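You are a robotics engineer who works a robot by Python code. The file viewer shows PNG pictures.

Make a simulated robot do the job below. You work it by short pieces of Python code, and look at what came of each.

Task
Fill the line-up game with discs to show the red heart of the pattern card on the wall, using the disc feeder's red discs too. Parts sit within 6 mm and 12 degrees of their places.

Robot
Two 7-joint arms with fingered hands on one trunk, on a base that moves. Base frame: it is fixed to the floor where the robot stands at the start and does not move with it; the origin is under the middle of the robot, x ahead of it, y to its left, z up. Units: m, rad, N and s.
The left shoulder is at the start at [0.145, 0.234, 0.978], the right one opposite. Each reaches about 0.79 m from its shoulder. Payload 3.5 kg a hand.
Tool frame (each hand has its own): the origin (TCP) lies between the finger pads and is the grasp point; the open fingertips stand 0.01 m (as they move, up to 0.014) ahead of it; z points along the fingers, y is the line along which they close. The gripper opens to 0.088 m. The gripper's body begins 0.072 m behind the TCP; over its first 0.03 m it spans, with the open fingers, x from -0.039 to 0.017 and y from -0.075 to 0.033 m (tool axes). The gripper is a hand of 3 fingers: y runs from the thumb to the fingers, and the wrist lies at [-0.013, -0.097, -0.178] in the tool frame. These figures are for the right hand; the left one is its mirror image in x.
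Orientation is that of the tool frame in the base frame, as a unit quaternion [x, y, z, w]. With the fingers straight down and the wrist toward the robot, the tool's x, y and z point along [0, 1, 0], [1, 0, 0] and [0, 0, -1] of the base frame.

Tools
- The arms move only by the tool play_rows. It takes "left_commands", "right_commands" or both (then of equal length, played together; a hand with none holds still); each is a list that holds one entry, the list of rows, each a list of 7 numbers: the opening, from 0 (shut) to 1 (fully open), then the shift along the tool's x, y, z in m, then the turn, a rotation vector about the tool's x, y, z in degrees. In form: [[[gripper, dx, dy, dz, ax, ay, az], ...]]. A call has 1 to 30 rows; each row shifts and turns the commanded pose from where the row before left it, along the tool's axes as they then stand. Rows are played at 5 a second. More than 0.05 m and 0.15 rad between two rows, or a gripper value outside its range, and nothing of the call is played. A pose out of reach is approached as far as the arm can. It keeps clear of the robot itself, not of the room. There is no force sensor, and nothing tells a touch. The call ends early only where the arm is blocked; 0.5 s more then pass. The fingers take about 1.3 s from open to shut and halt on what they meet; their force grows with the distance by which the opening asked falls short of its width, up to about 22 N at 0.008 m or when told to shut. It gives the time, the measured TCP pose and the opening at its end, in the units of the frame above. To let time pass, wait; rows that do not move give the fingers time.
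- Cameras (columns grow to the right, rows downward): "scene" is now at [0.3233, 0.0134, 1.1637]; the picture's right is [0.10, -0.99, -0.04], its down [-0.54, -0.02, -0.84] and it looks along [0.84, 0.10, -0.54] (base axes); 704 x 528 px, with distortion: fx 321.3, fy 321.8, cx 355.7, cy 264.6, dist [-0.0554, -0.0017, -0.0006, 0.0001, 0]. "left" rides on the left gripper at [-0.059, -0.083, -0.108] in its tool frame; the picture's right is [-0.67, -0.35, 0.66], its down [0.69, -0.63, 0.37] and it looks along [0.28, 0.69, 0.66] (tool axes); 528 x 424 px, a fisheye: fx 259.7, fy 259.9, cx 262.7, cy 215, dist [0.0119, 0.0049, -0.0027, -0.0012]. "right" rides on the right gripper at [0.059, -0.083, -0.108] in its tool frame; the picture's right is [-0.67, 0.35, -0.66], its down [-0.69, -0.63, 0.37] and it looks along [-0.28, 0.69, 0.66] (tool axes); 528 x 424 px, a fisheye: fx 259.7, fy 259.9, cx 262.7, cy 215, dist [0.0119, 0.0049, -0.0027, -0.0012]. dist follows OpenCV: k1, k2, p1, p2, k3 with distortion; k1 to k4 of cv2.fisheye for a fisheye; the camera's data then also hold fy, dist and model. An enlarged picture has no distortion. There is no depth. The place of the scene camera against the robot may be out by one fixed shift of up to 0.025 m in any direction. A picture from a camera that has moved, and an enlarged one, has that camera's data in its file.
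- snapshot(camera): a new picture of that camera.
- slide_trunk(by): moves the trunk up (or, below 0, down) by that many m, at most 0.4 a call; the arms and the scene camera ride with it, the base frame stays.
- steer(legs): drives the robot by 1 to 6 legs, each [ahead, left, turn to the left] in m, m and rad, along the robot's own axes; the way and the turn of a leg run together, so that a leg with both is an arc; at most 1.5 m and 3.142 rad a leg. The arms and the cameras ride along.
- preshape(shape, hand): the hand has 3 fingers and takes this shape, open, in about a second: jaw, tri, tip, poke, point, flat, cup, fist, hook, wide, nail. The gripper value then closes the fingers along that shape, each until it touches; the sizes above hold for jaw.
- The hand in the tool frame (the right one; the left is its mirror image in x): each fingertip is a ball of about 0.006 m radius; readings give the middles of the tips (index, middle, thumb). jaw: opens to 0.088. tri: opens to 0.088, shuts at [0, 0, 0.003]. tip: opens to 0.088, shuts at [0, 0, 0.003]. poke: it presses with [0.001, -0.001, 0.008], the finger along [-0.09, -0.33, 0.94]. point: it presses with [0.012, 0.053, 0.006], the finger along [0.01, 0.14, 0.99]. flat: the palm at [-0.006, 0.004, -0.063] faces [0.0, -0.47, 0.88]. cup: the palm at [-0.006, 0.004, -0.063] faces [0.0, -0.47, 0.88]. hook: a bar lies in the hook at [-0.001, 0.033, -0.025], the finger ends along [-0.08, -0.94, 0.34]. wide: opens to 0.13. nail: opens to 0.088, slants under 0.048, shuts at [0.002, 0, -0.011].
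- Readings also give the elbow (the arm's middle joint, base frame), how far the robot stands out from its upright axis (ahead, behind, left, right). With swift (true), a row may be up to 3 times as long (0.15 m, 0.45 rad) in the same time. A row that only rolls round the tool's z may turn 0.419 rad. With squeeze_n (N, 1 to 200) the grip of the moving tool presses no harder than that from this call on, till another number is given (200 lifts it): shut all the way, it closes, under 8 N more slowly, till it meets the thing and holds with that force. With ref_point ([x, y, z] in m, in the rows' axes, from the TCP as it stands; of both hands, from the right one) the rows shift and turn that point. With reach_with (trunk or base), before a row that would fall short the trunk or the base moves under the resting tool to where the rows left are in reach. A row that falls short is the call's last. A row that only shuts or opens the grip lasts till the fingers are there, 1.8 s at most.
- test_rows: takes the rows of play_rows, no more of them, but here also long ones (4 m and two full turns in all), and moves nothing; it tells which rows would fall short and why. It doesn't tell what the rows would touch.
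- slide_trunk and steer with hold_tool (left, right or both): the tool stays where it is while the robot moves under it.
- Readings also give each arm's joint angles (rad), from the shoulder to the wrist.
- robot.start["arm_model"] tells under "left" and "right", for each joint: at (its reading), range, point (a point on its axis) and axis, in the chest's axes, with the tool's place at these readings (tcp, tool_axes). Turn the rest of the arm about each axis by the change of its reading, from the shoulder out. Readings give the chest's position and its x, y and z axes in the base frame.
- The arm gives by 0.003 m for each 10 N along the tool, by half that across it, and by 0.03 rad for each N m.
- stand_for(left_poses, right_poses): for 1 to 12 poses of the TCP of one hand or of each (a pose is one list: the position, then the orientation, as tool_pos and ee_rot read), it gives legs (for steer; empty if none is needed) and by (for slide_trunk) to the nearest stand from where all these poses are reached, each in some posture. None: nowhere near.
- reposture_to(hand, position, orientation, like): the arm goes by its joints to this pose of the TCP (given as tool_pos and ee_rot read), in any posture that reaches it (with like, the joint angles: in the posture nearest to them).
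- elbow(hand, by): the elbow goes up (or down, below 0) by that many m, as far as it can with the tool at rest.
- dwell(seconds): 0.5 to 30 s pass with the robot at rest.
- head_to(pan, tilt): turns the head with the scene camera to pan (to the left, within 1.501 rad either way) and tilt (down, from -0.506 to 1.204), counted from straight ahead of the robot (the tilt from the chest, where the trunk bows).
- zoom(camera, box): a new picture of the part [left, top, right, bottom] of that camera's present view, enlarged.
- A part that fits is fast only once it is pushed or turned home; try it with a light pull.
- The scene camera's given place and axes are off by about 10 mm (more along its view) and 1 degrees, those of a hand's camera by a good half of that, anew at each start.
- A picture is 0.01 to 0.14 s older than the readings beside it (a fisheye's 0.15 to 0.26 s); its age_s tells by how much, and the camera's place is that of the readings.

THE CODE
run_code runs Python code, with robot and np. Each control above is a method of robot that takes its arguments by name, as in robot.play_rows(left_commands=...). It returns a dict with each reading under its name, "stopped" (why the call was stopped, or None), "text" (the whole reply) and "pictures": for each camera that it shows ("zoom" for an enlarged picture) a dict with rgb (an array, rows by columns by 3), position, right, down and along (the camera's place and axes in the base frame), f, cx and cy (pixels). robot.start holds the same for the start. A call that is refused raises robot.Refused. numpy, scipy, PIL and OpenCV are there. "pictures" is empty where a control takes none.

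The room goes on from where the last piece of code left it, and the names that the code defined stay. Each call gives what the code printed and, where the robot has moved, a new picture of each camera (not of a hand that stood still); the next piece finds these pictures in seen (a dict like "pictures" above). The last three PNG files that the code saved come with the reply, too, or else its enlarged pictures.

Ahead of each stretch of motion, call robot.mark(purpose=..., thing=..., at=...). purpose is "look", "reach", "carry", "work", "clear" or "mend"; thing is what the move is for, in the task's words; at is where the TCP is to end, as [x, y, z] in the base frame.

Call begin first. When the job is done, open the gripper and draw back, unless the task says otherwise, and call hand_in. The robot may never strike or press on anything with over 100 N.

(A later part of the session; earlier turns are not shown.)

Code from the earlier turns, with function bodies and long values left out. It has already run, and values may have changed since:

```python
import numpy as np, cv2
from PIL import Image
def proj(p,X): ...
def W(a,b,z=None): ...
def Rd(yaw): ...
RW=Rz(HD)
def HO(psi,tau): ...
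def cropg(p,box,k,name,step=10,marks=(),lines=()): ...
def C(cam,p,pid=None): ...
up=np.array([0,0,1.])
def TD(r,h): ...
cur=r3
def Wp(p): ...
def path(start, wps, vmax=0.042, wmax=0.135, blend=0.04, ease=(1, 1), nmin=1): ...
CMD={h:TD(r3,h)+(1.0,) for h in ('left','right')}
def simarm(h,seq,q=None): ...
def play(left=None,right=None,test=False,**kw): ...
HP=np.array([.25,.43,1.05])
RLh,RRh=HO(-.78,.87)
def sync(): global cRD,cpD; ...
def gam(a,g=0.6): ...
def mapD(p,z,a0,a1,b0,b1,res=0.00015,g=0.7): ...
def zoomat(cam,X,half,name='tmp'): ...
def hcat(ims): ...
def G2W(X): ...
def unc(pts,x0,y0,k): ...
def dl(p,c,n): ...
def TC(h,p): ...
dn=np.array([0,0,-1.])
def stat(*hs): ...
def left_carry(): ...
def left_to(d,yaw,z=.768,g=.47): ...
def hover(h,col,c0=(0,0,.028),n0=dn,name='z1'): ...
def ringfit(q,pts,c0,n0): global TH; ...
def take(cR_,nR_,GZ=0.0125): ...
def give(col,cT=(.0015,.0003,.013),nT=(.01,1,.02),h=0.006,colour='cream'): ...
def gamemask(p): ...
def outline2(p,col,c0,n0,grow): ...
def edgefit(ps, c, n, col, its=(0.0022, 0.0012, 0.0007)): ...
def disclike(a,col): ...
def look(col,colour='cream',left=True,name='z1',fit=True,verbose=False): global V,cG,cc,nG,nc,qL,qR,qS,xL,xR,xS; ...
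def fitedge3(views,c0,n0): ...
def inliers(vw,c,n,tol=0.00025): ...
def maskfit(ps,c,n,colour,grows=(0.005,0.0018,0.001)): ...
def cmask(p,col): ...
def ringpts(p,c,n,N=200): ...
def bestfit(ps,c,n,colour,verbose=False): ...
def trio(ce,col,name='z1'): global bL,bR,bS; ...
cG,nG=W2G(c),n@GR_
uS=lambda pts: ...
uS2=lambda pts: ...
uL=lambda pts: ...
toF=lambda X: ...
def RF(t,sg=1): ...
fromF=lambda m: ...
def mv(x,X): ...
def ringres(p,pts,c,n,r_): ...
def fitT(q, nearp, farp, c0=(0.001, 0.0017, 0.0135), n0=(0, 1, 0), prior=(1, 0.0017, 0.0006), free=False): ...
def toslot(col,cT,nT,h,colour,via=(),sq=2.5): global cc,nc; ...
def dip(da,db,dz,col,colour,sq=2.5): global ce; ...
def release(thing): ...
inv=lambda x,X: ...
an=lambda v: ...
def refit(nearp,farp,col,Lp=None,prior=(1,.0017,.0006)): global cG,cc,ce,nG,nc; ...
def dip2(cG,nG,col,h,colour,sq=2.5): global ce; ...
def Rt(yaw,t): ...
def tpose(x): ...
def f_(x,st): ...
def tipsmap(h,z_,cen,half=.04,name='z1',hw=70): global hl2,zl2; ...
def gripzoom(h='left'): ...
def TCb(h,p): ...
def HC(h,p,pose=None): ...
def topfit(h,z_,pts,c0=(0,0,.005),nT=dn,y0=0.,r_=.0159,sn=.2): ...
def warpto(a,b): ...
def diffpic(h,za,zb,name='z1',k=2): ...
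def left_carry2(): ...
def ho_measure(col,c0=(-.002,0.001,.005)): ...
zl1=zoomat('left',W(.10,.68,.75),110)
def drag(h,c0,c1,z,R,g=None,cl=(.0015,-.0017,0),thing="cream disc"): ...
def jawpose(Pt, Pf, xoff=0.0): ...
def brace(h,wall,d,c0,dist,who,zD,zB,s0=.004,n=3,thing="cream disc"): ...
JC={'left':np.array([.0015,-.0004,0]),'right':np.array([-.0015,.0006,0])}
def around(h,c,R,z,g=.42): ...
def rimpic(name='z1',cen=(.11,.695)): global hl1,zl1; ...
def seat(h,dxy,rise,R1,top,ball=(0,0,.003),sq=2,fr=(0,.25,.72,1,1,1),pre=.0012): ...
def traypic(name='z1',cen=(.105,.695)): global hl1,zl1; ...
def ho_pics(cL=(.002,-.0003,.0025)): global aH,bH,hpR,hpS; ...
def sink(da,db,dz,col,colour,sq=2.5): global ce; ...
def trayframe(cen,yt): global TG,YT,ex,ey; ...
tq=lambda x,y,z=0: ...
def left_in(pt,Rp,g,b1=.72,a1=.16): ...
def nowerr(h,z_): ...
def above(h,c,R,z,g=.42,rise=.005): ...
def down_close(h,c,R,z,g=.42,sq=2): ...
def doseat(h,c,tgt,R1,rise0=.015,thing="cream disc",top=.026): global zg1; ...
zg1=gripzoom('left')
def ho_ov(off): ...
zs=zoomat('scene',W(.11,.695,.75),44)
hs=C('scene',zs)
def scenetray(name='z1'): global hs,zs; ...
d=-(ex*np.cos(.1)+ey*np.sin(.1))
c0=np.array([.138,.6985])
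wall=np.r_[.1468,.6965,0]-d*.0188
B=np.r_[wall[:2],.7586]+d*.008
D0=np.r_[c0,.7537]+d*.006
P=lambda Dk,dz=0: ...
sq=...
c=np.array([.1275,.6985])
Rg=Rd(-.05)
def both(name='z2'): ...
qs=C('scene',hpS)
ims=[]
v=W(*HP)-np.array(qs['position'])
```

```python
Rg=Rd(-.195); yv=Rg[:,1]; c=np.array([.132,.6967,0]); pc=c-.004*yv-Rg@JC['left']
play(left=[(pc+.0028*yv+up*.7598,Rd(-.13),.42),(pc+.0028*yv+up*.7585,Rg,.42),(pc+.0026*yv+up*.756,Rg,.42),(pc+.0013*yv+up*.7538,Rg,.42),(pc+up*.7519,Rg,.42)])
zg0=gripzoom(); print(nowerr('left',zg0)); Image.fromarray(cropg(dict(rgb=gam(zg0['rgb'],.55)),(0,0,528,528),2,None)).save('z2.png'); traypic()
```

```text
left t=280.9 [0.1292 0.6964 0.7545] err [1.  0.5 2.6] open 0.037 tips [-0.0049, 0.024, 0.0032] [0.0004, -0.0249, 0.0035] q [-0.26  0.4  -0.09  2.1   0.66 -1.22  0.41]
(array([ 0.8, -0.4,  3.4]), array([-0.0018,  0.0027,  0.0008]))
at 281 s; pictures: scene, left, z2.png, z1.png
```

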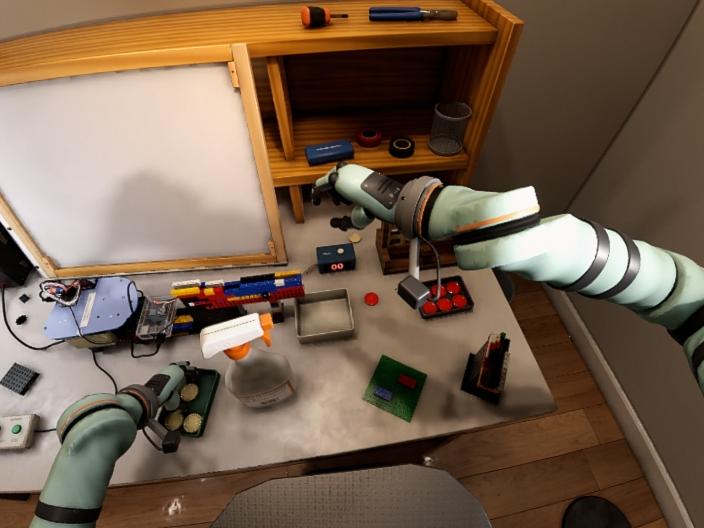

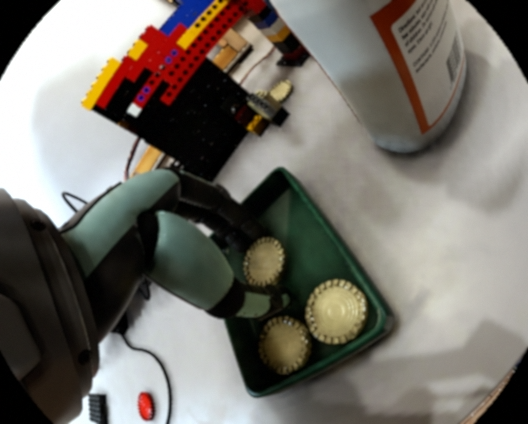

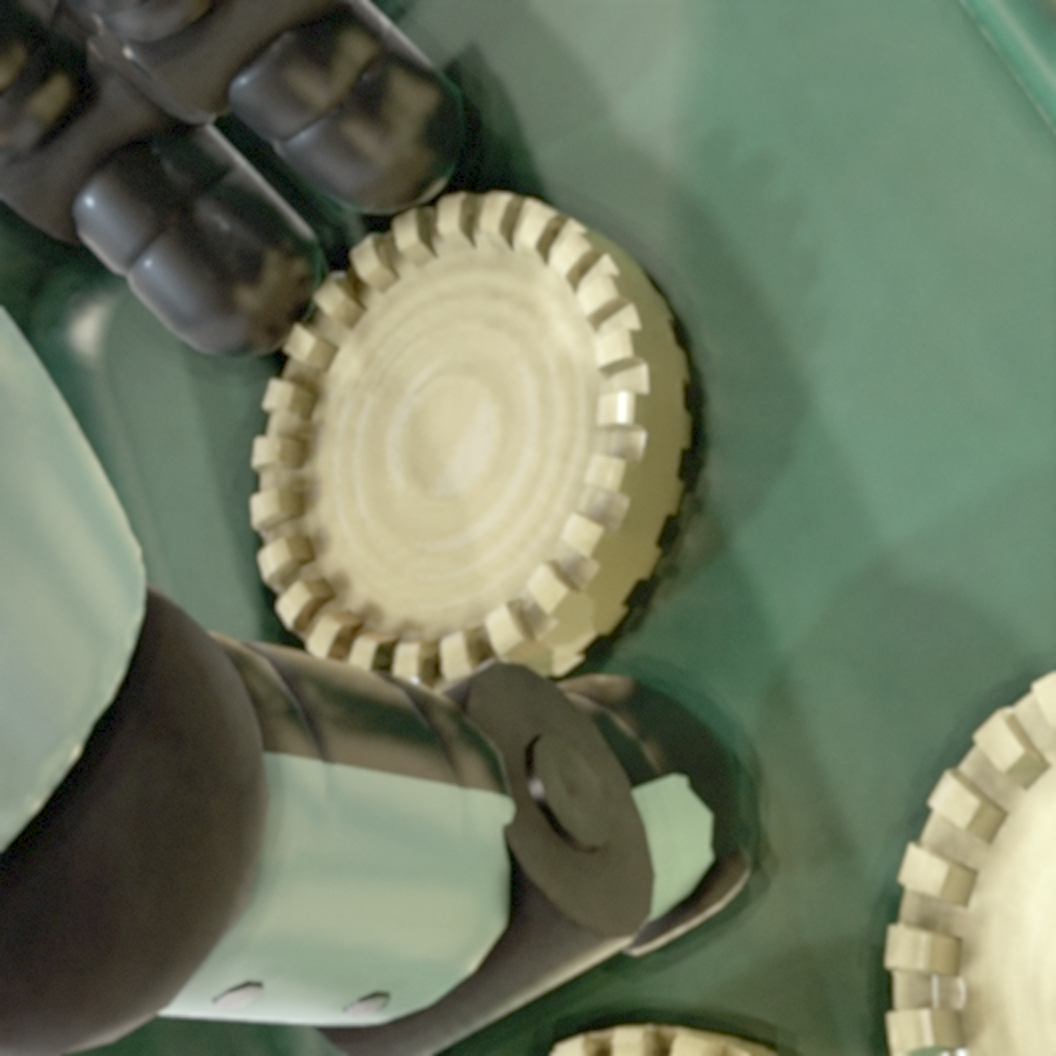

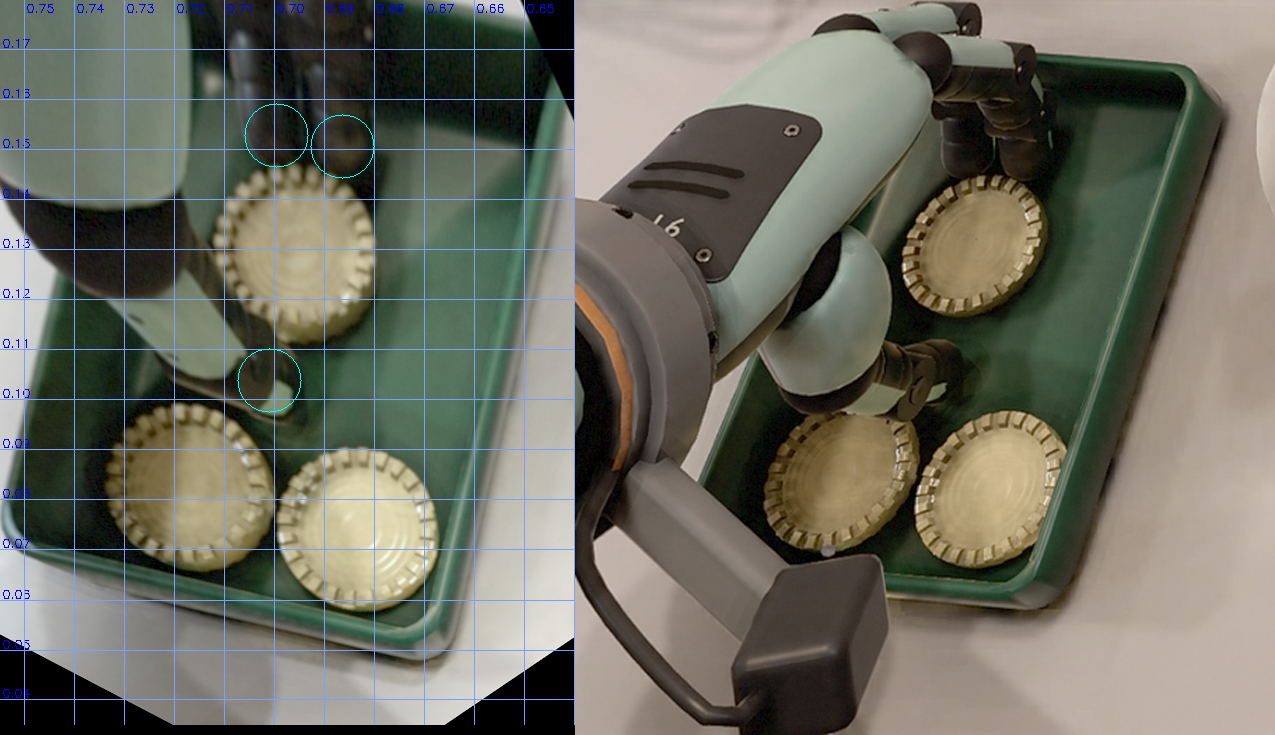

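```python
pts=[(251,455),(251,512),(259,570),(280,615),(264,397),(289,338),(322,288),(360,247),(402,215),(448,196),(492,192),(536,203),(575,230),(606,268),(626,318),(634,372)][:13]+[(612,292),(632,348),(634,410),(624,478),(600,545),(565,602),(522,645)]
c_,n_=topfit('left',zg0,unc(pts,0,0,2),c0=(0,.002,.008),nT=dn,y0=.002,sn=.01)
q=TCb('left',zg0); Image.fromarray(cropg(dict(rgb=gam(zg0['rgb'],.55)),(0,0,528,528),2,None,lines=dl(q,c_,n_))).save('z1.png')
```

```text
disc in tool [0.63 2.06 6.16] [ 0.002 -0.002 -1.   ] r 15.66 rms 0.71
at 281 s; pictures: z1.png
```

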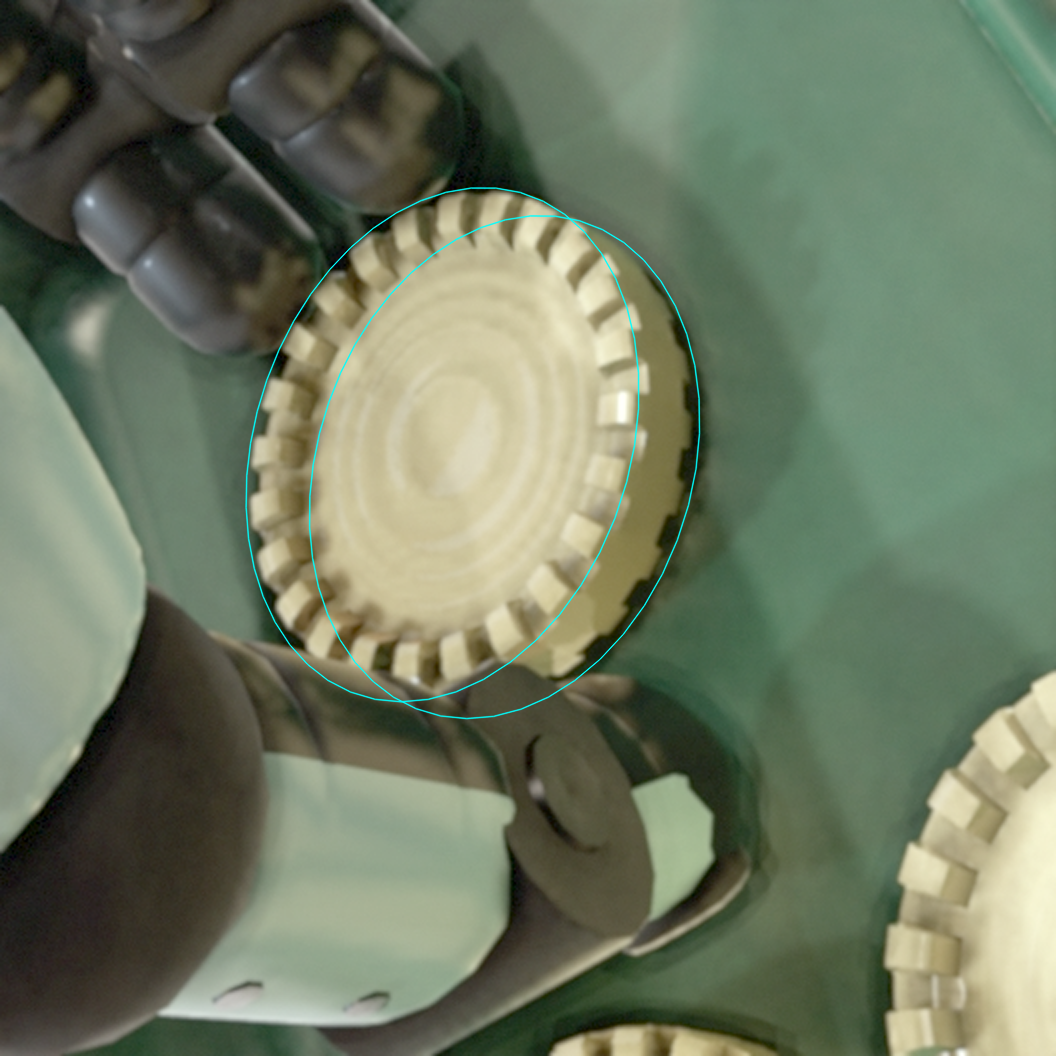

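```python
scenetray('z1')
zl1=zoomat('left',W(.11,.695,.755),125)
def traylines(A,cen,yt,a1=.185,b1=.755,res=.0002,col=(255,255,0)):
    e1=np.array([np.cos(yt),np.sin(yt)]); e2=np.array([-e1[1],e1[0]])
    P_=[np.array(cen)+e1*sx*.0585+e2*sy*.0405 for sx,sy in ((1,1),(1,-1),(-1,-1),(-1,1))]
    cv2.polylines(A,[np.array([[(b1-p[1])/res,(a1-p[0])/res] for p in P_]).round().astype(np.int32)],True,col,1); return A,P_
ims=[]
for q in (HC('left',zl1,(CMD['left'][0]+up*.0015,CMD['left'][1])),hs):
    A=mapD(q,.7595,.035,.185,.635,.755,res=.0002,g=.55); A,P_=traylines(A,(.1145,.693),-.225); ims.append(A)
print(P_); Image.fromarray(hcat(ims)).save('z2.png')
```

```text
[array([0.1806, 0.7194]), array([0.1625, 0.6405]), array([0.0484, 0.6666]), array([0.0665, 0.7455])]
at 281 s; pictures: z1.png, z2.png
```

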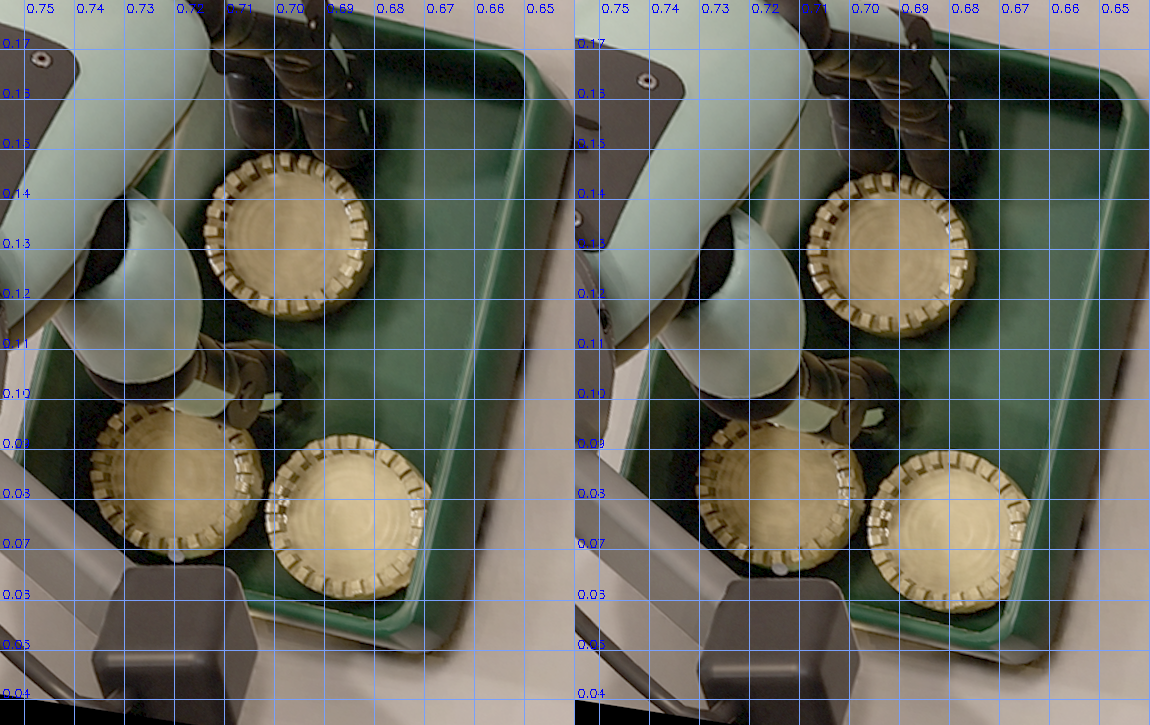

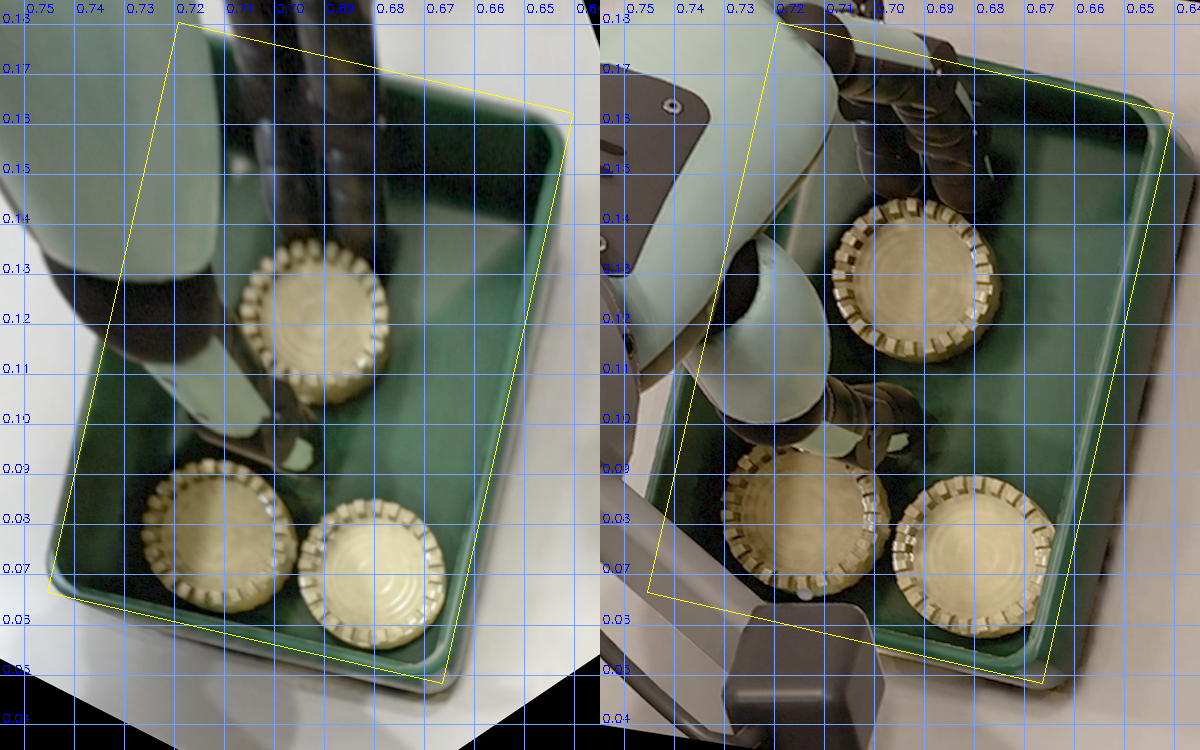

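```python
p0,R0,_=CMD['left']
play(left=[(p0,R0,0)]*2,squeeze_n=2); print(cur['left_fingertips'])
zg0=gripzoom(); Image.fromarray(cropg(dict(rgb=gam(zg0['rgb'],.55)),(0,0,528,528),2,None)).save('z2.png')
```

```text
left t=281.8 [0.1293 0.6961 0.7549] err [1.1 0.2 3. ] open 0.0271 tips [-0.0051, 0.0185, 0.0039] [-0.0002, -0.023, 0.0024] q [-0.26  0.4  -0.09  2.1   0.66 -1.23  0.41]
[[-0.0051, 0.0185, 0.0039], [0.0102, 0.0179, 0.0032], [-0.0002, -0.023, 0.0024]]
at 282 s; pictures: scene, left, z2.png
```

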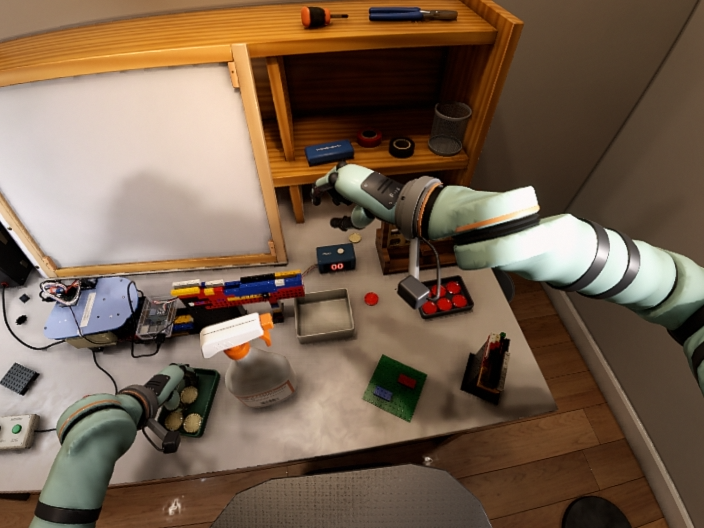

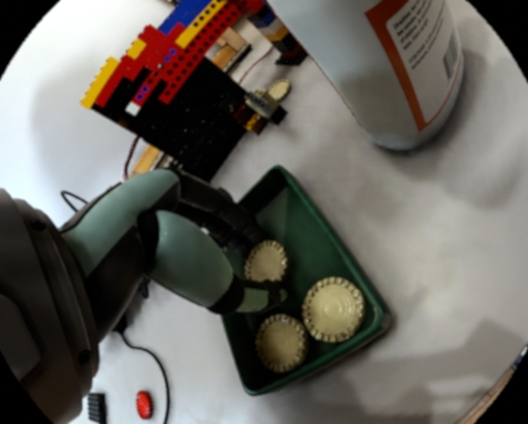

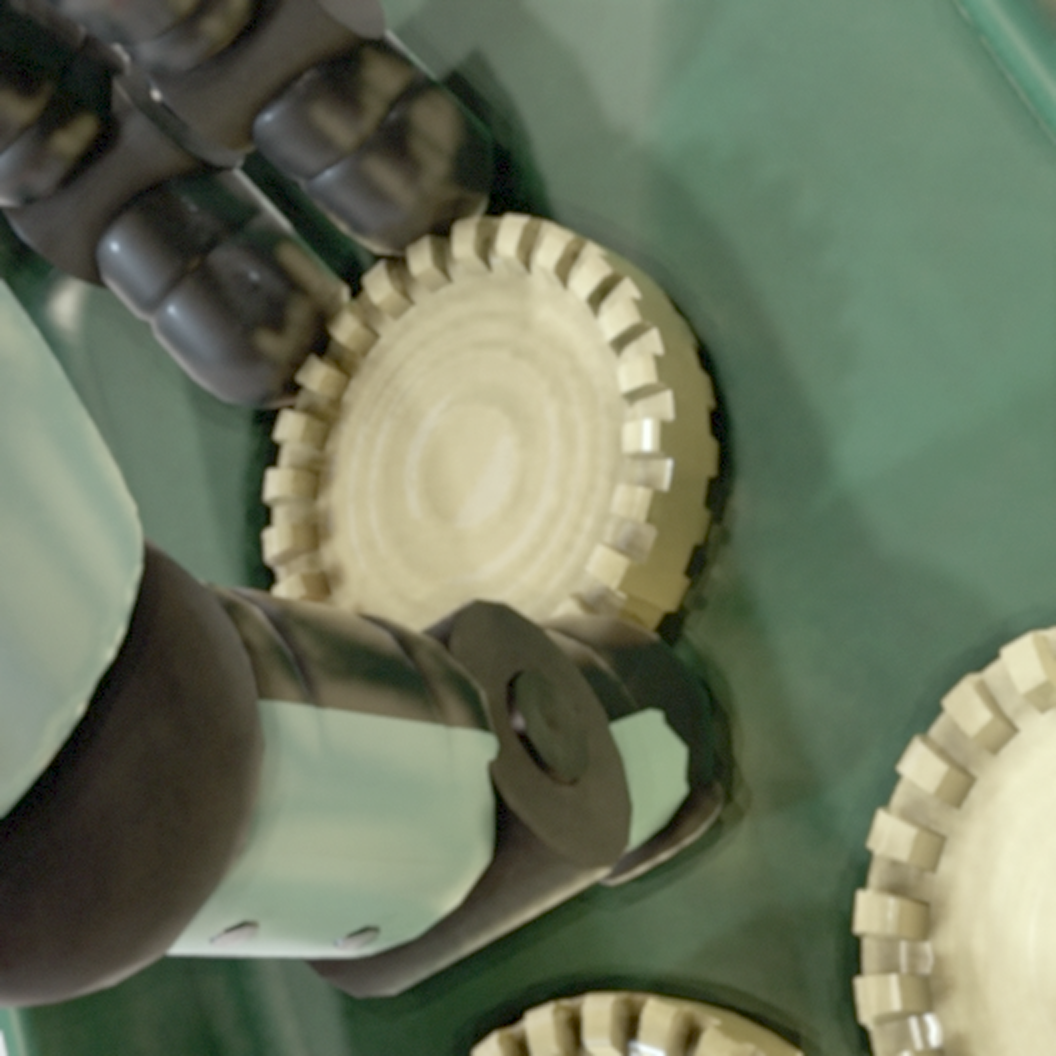

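```python
p0,R0,_=CMD['left']
play(left=[(p0+up*.0009,R0,0)]*2,squeeze_n=2); print(cur['left_fingertips'])
zg0=gripzoom(); Image.fromarray(cropg(dict(rgb=gam(zg0['rgb'],.55)),(0,0,528,528),2,None)).save('z1.png')
def trayfit(cen,yt,name='z2',dz=.0015):
    global zl1,zs,hs
    zl1=zoomat('left',W(.11,.695,.755),125); zs=zoomat('scene',W(.11,.695,.75),44); hs=C('scene',zs); ims=[]
    e1=np.array([np.cos(yt),np.sin(yt)]); e2=np.array([-e1[1],e1[0]])
    P_=[np.array(cen)+e1*sx*.0573+e2*sy*.0402 for sx,sy in ((1,1),(1,-1),(-1,-1),(-1,1))]
    for q in (HC('left',zl1,(CMD['left'][0]+up*dz,CMD['left'][1])),hs):
        A=mapD(q,.7595,.035,.19,.63,.755,res=.0002,g=.55)
        cv2.polylines(A,[np.array([[(.755-p[1])/.0002,(.19-p[0])/.0002] for p in P_]).round().astype(np.int32)],True,(255,255,0),1); ims.append(A)
    Image.fromarray(hcat(ims)).save(name+'.png'); trayframe(cen,yt); print(np.round(P_,4)); return P_
P_=trayfit((.116,.6934),-.225)
```

```text
left t=282.4 [0.1294 0.6964 0.7549] err [1.3 0.4 2.1] open 0.0267 tips [-0.0054, 0.018, 0.0041] [0.0003, -0.0224, 0.0034] q [-0.26  0.4  -0.09  2.1   0.66 -1.23  0.41]
[[-0.0054, 0.018, 0.0041], [0.0104, 0.0193, 0.003], [0.0003, -0.0224, 0.0034]]
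[[0.1808 0.7198]
 [0.1629 0.6414]
 [0.0512 0.667 ]
 [0.0691 0.7454]]
at 282 s; pictures: scene, z1.png, z2.png
```

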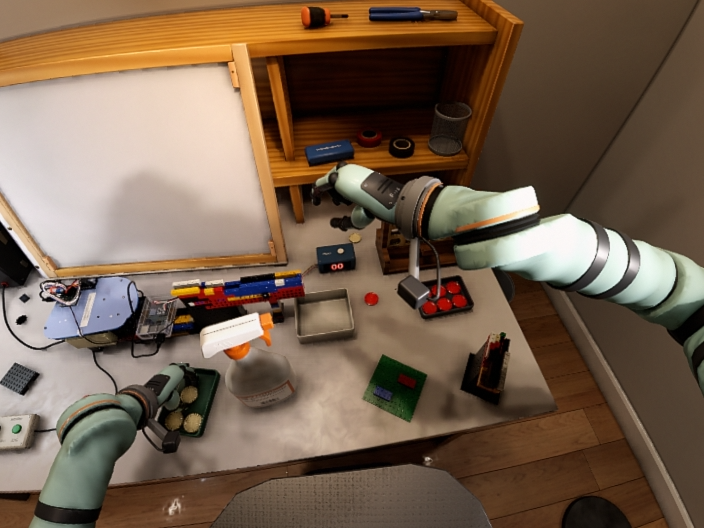

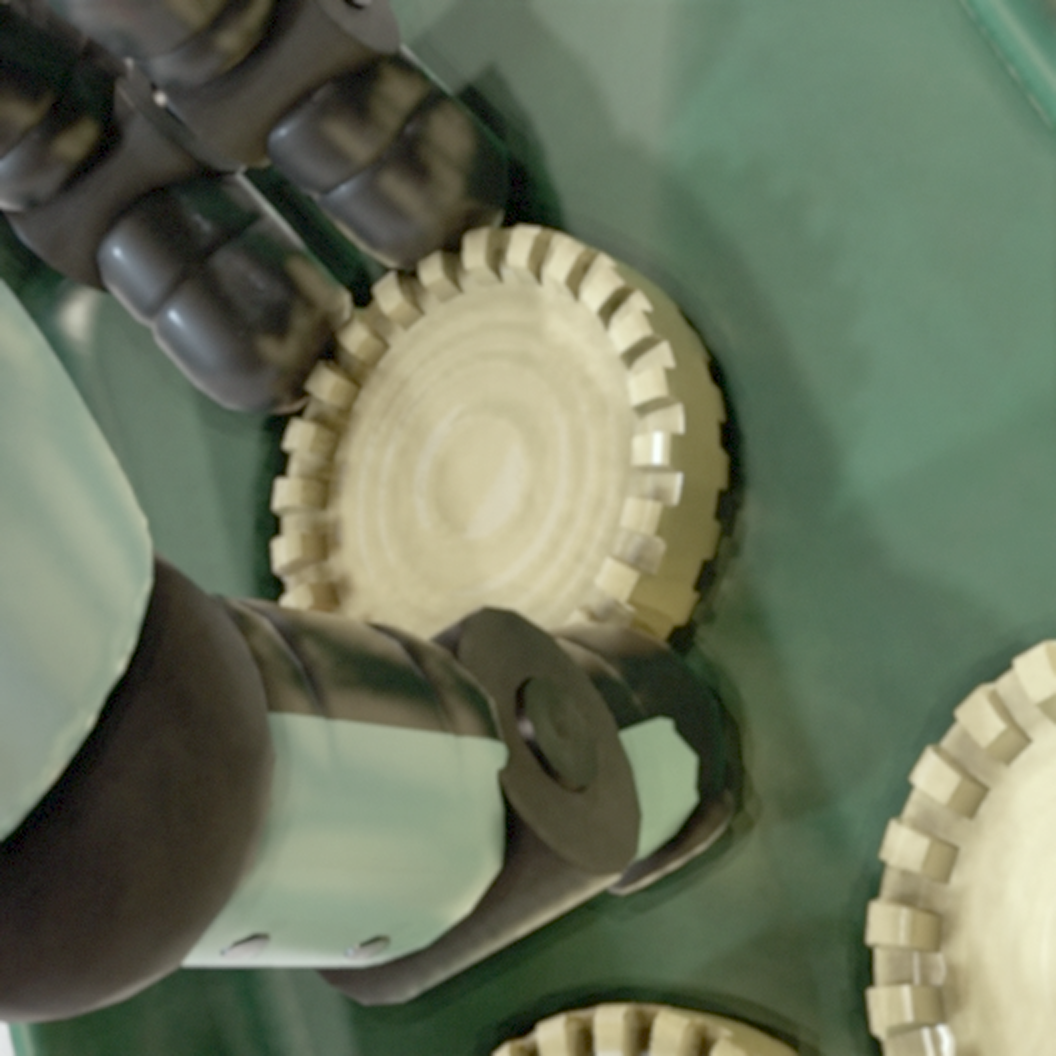

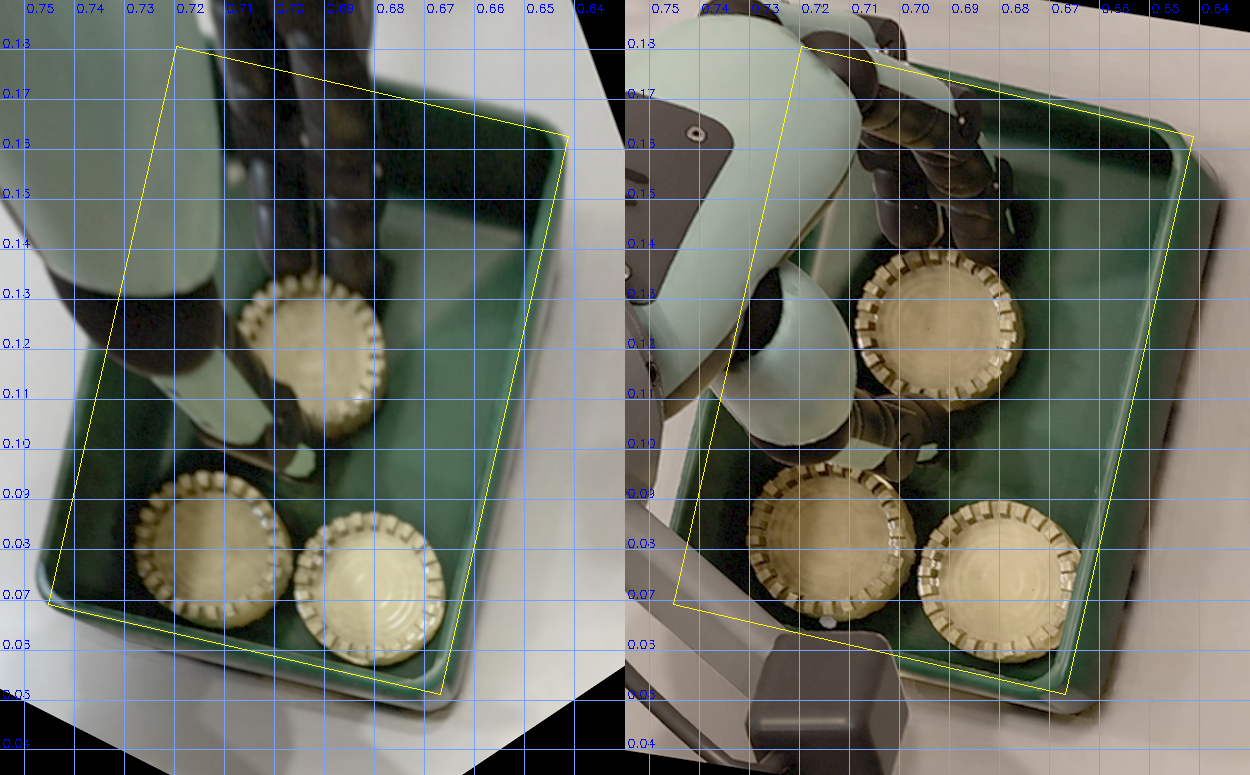

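```python
pts=[(272,495),(272,556),(284,435),(309,378),(342,324),(380,282),(425,254),(468,233),(515,226),(556,232),(593,256),(641,318),(660,384),(665,450),(654,520),(632,585)]
for y0 in (-.0007,-.002): c_,n_=topfit('left',zg0,unc(pts,0,0,2),c0=(0,-.001,.007),nT=dn,y0=y0,sn=.01)
```

```text
disc in tool [ 1.11 -0.69  6.56] [ 0.     0.006 -1.   ] r 15.87 rms 0.69
disc in tool [ 0.26 -1.94  4.97] [ 0.003  0.009 -1.   ] r 15.72 rms 0.73
at 282 s; pictures: none, as the robot has not moved
```

```python
doseat('left',np.array([.0008,-.0012,.007]),(.1723,.7122),Rd(-.085),rise0=.0124,top=.0252)
print(nowerr('left',zg1))
```

```text
left t=284.0 [0.1748 0.7121 0.765 ] err [ 1.4  0.8 -0.2] open 0.0284 tips [-0.007, 0.0194, 0.0047] [0.0011, -0.021, 0.0019] q [-0.13  0.38 -0.04  2.02  0.66 -1.33  0.52]
[[-0.007, 0.0194, 0.0047], [0.0104, 0.0193, 0.003], [0.0011, -0.021, 0.0019]]
(array([ 0.6, -0.2,  1.6]), array([0.002 , 0.0016, 0.0015]))
at 284 s; pictures: scene, left, z1.png
```

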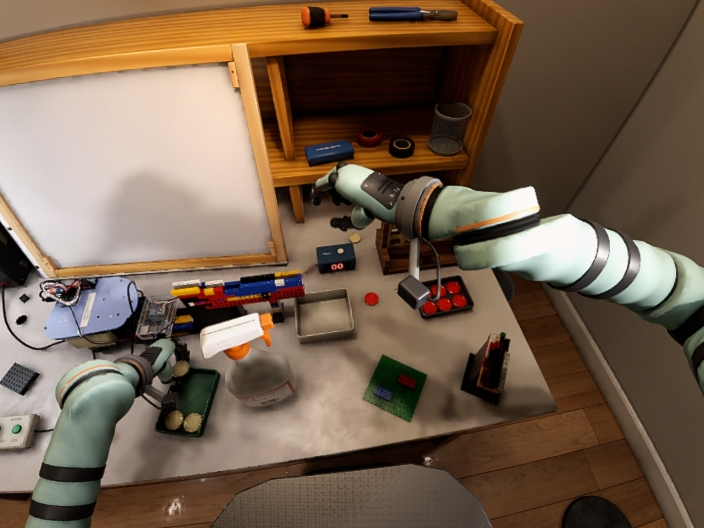

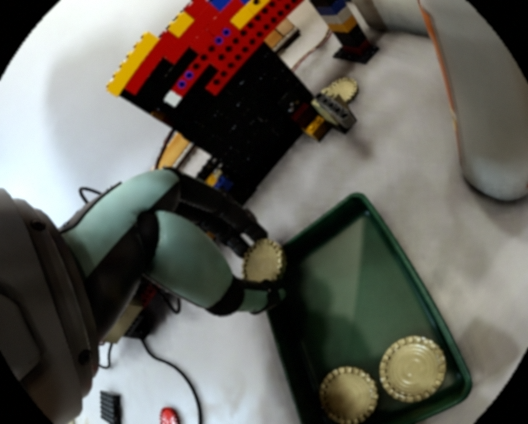

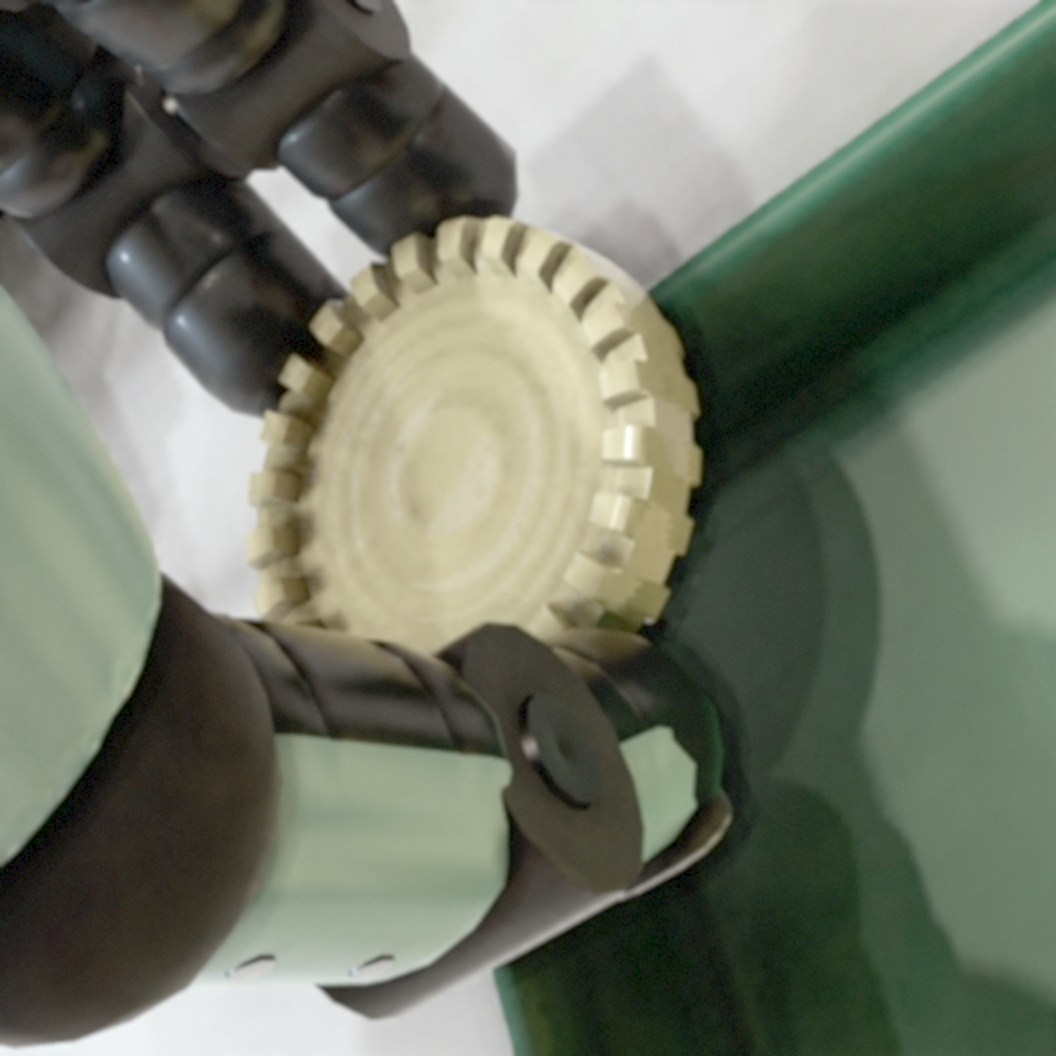

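```python
pts=[(250,487),(248,548),(256,603),(263,426),(285,368),(315,317),(354,275),(398,242),(445,222),(492,216),(533,226),(572,250),(618,312),(636,375),(641,440),(630,513),(607,578)]
for y0 in (-.0007,-.0013): c_,n_=topfit('left',zg1,unc(pts,0,0,2),c0=(0,-.001,.004),nT=dn,y0=y0,sn=.1)
```

```text
disc in tool [ 0.8  -0.66  2.96] [ 0.014 -0.007 -1.   ] r 15.77 rms 0.29
disc in tool [ 0.39 -1.24  2.24] [ 0.015 -0.006 -1.   ] r 15.69 rms 0.35
at 284 s; pictures: none, as the robot has not moved
```

```python
def left_carry3(via=((.175,.73,.93),-.7)):
    p,R,_=CMD['left']; robot.mark(purpose="carry", thing=THING+" to the right hand", at=Wp(HP)); sync()
    s0=[(p+up*.003,R,0),(p+up*.01,R,0)]
    seq=s0+path(s0[-1],[(p+up*.04,R,0),(via[0],Rd(via[1]),0),((.25,.68,1.06),HO(-.5,.3)[0],0),(HP,RLh,0)],vmax=.034,wmax=.12,ease=(.6,1)); simarm('left',seq); return seq
THING='cream disc'
seq=left_carry3(); play(left=seq,squeeze_n=4)
zg2=gripzoom('left'); diffpic('left',zg1,zg2,'z2',1.2)
ho_pics((.0008,-.0007,.003))
```

```text
left 22 rows; bottle 0.065 margin 0.29 err 0.0002 |q6| 1.34 dq 0.17 [ 0.85  0.49 -0.34  1.63  2.   -1.61  0.87] elbow [0.08 0.75 1.02]
left t=288.9 [0.2518 0.4288 1.0489] err [ 1.8 -1.2 -1.1] open 0.0268 tips [-0.0053, 0.0186, 0.0033] [0.0014, -0.021, 0.0037] q [ 0.85  0.49 -0.35  1.62  2.   -1.6   0.86]
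nominal in right frame [ 0.7  5.  48.8] [ 0.  1. -0.]
at 289 s; pictures: scene, left, z2.png, z1.png
```

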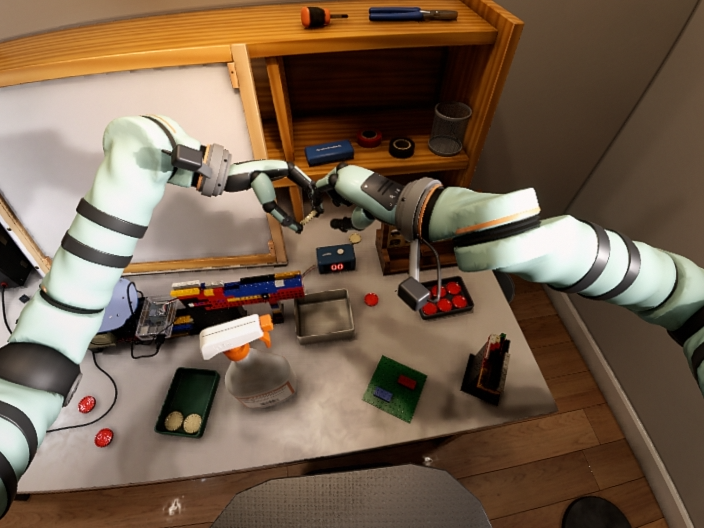

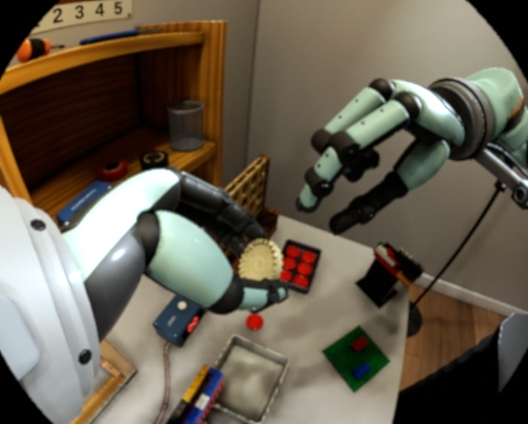

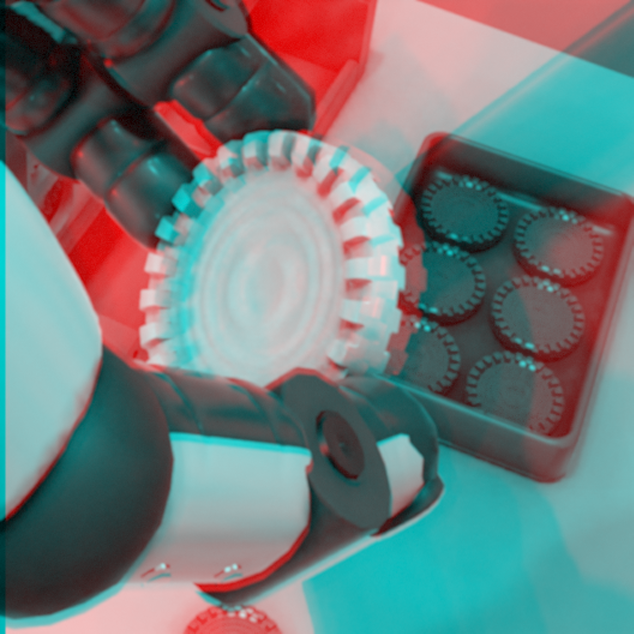

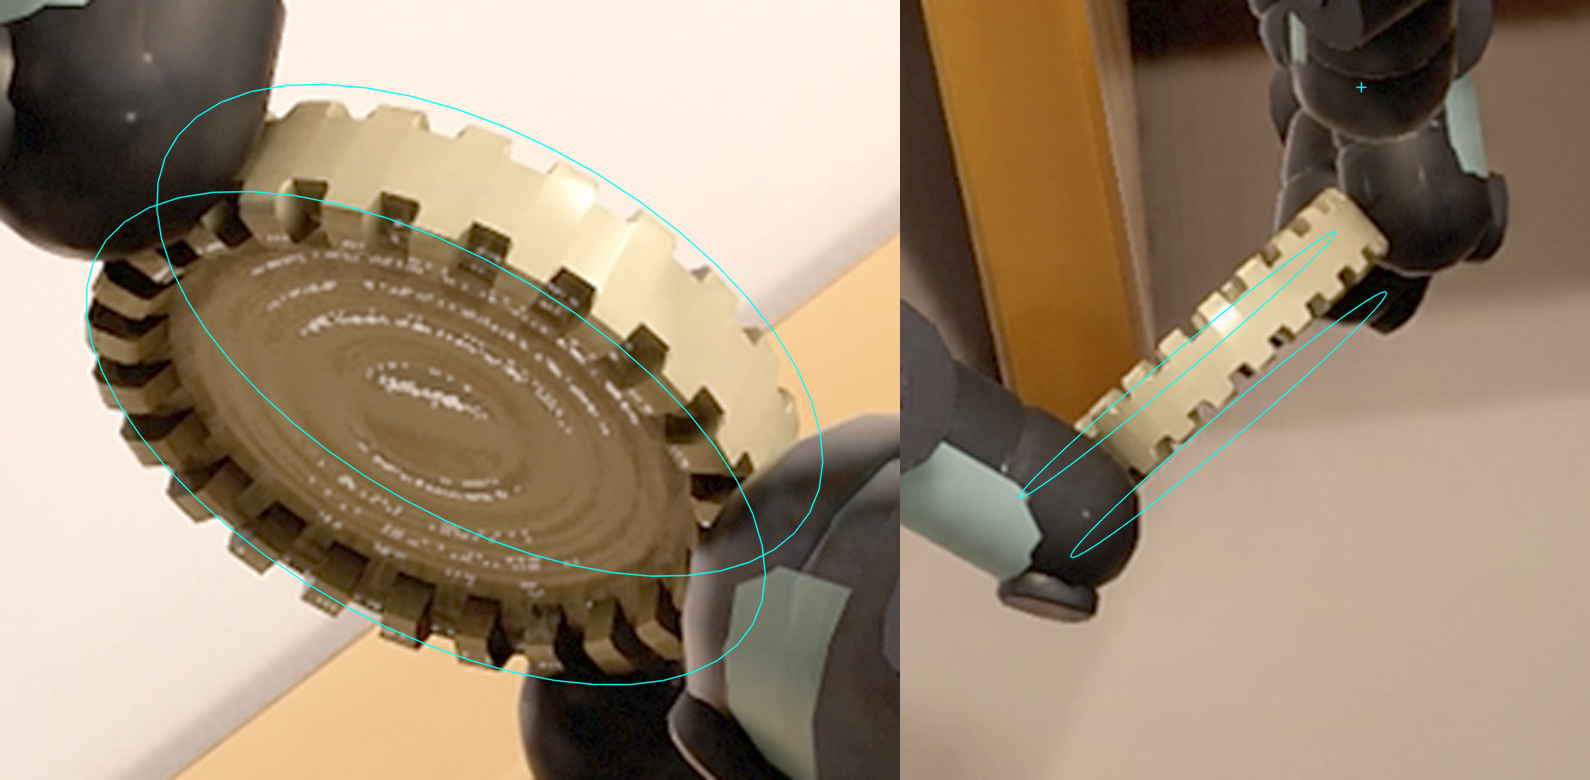

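```python
nearp=[(92,290),(88,345),(103,405),(138,462),(187,517),(248,567),(320,607),(400,642),(480,667),(550,675),(612,674),(262,200),(350,207),(440,230),(527,275),(605,325),(675,392),(722,455)]
farp=[(318,101),(402,108),(487,129),(575,168),(655,220),(717,282),(765,340),(795,400)]
def hofit(nearp,farp,y):
    for q in (TCb('right',hpR),):
        c,n=fitT(q,unc(nearp,*bH),unc(farp,*bH),aH[0],aH[1],prior=(1,y,.01))
        c,n=fitT(q,unc(nearp,*bH),unc(farp,*bH),aH[0],aH[1],prior=(1,y,.0005))
    print(nowerr('right',hpR)); return c,n
c_,n_=hofit(nearp,farp,.006)
```

```text
c [-0.86  7.02 54.36] n [0.016 0.997 0.073] r 15.89 t 5.86 rms 0.53
c [-0.4   6.26 53.07] n [0.017 0.997 0.07 ] r 15.83 t 5.80 rms 0.56
(array([ 0.9, -1.6, -0.2]), array([-0.0031,  0.0021,  0.0015]))
at 289 s; pictures: none, as the robot has not moved
```

```python
take((-.001,.0062,.0533),(.015,1,.05),GZ=.0124)
```

```text
right t=290.4 [0.2477 0.4243 1.0546] err [ 0.6 -1.3 -0.3] open 0.022 tips [-0.0001, 0.0166, 0.0025] [0.0003, -0.0174, 0.0029] q [ 0.91  0.78 -0.85  2.17  0.68 -0.88  0.97]
right t=292.5 [0.2474 0.4251 1.0566] err [ 0.3 -0.6  1.7] open 0.0029 tips [0.0009, 0.0066, 0.0045] [0.0003, -0.0075, 0.0024] q [ 0.91  0.77 -0.85  2.17  0.68 -0.89  0.98]
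at 293 s; pictures: scene, right, z1.png
```

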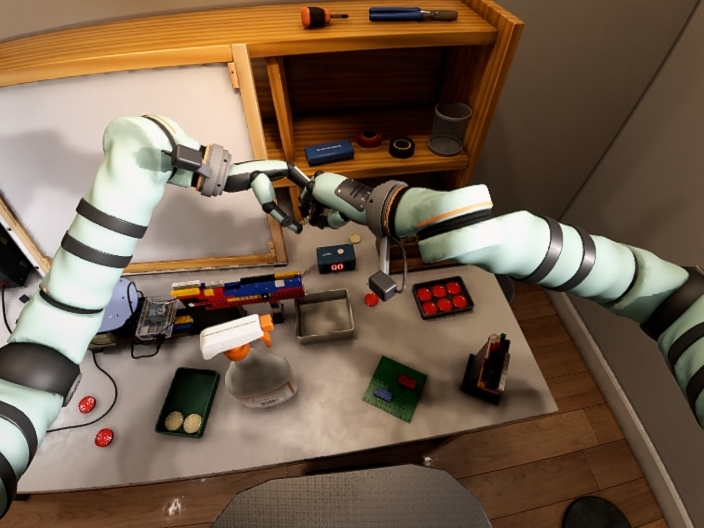

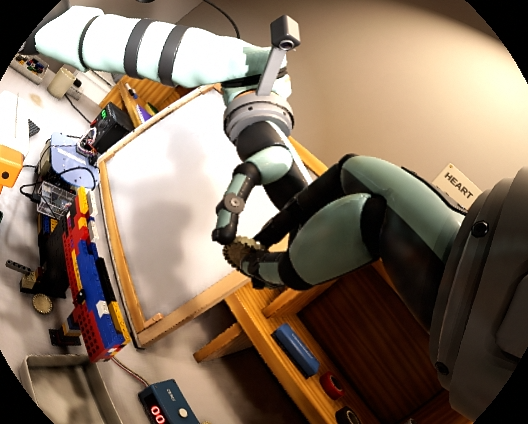

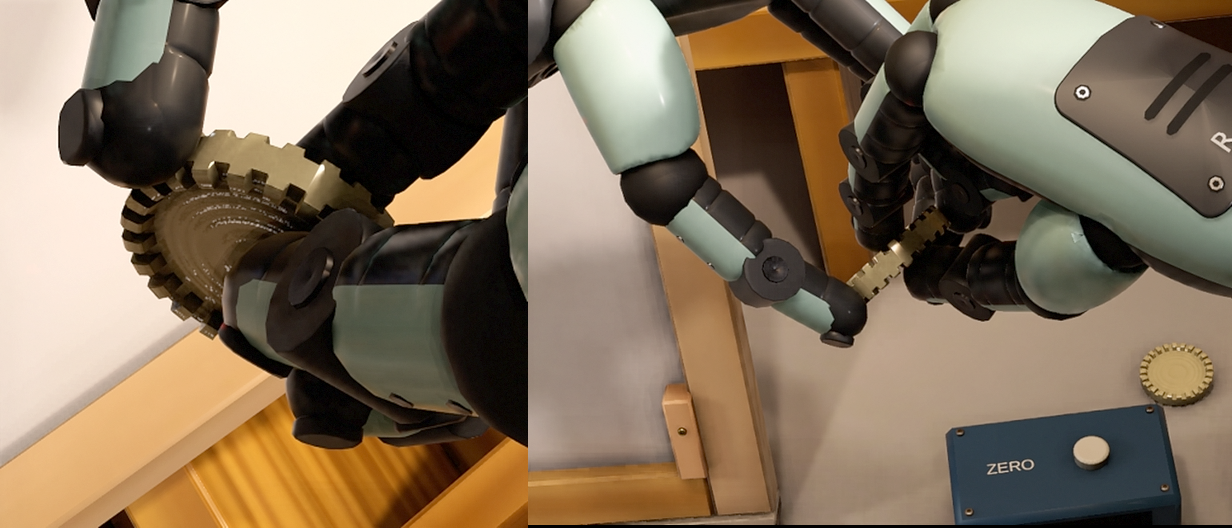

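```python
give(5,cT=(.0,.0017,.0145),nT=(.02,1,.04),h=.004,colour='cream')
look(5,'cream',fit=False); trio(G2W(cG),5,'z2')
```

```text
left t=294.8 [0.2811 0.46   1.0478] err [ 1.4 -0.1  1.4] open 0.0396 tips [-0.0047, 0.0269, 0.0027] [0.0005, -0.026, 0.0023] q [ 0.88  0.53 -0.31  1.49  2.09 -1.66  0.76]
right 13 rows; bottle 0.106 margin 0.34 err 0.0001 |q6| 0.91 dq 0.12 [ 1.04  1.02 -0.88  1.44  1.27 -1.17  0.97] elbow [ 0.02 -0.02  1.13]
right t=298.4 [0.3951 0.1024 0.9541] err [ 2.9  0.3 -1.5] open 0.0026 tips [0.0009, 0.0066, 0.0045] [0.0003, -0.0075, 0.0024] q [ 1.04  1.01 -0.88  1.41  1.27 -1.17  0.95]
disc mm [ 1.66  6.87 18.5 ] n [-0.003  1.    -0.004] foot w 6.81 h 2.50 med 0.00
at 298 s; pictures: scene, right, left, z1.png, z2.png
```

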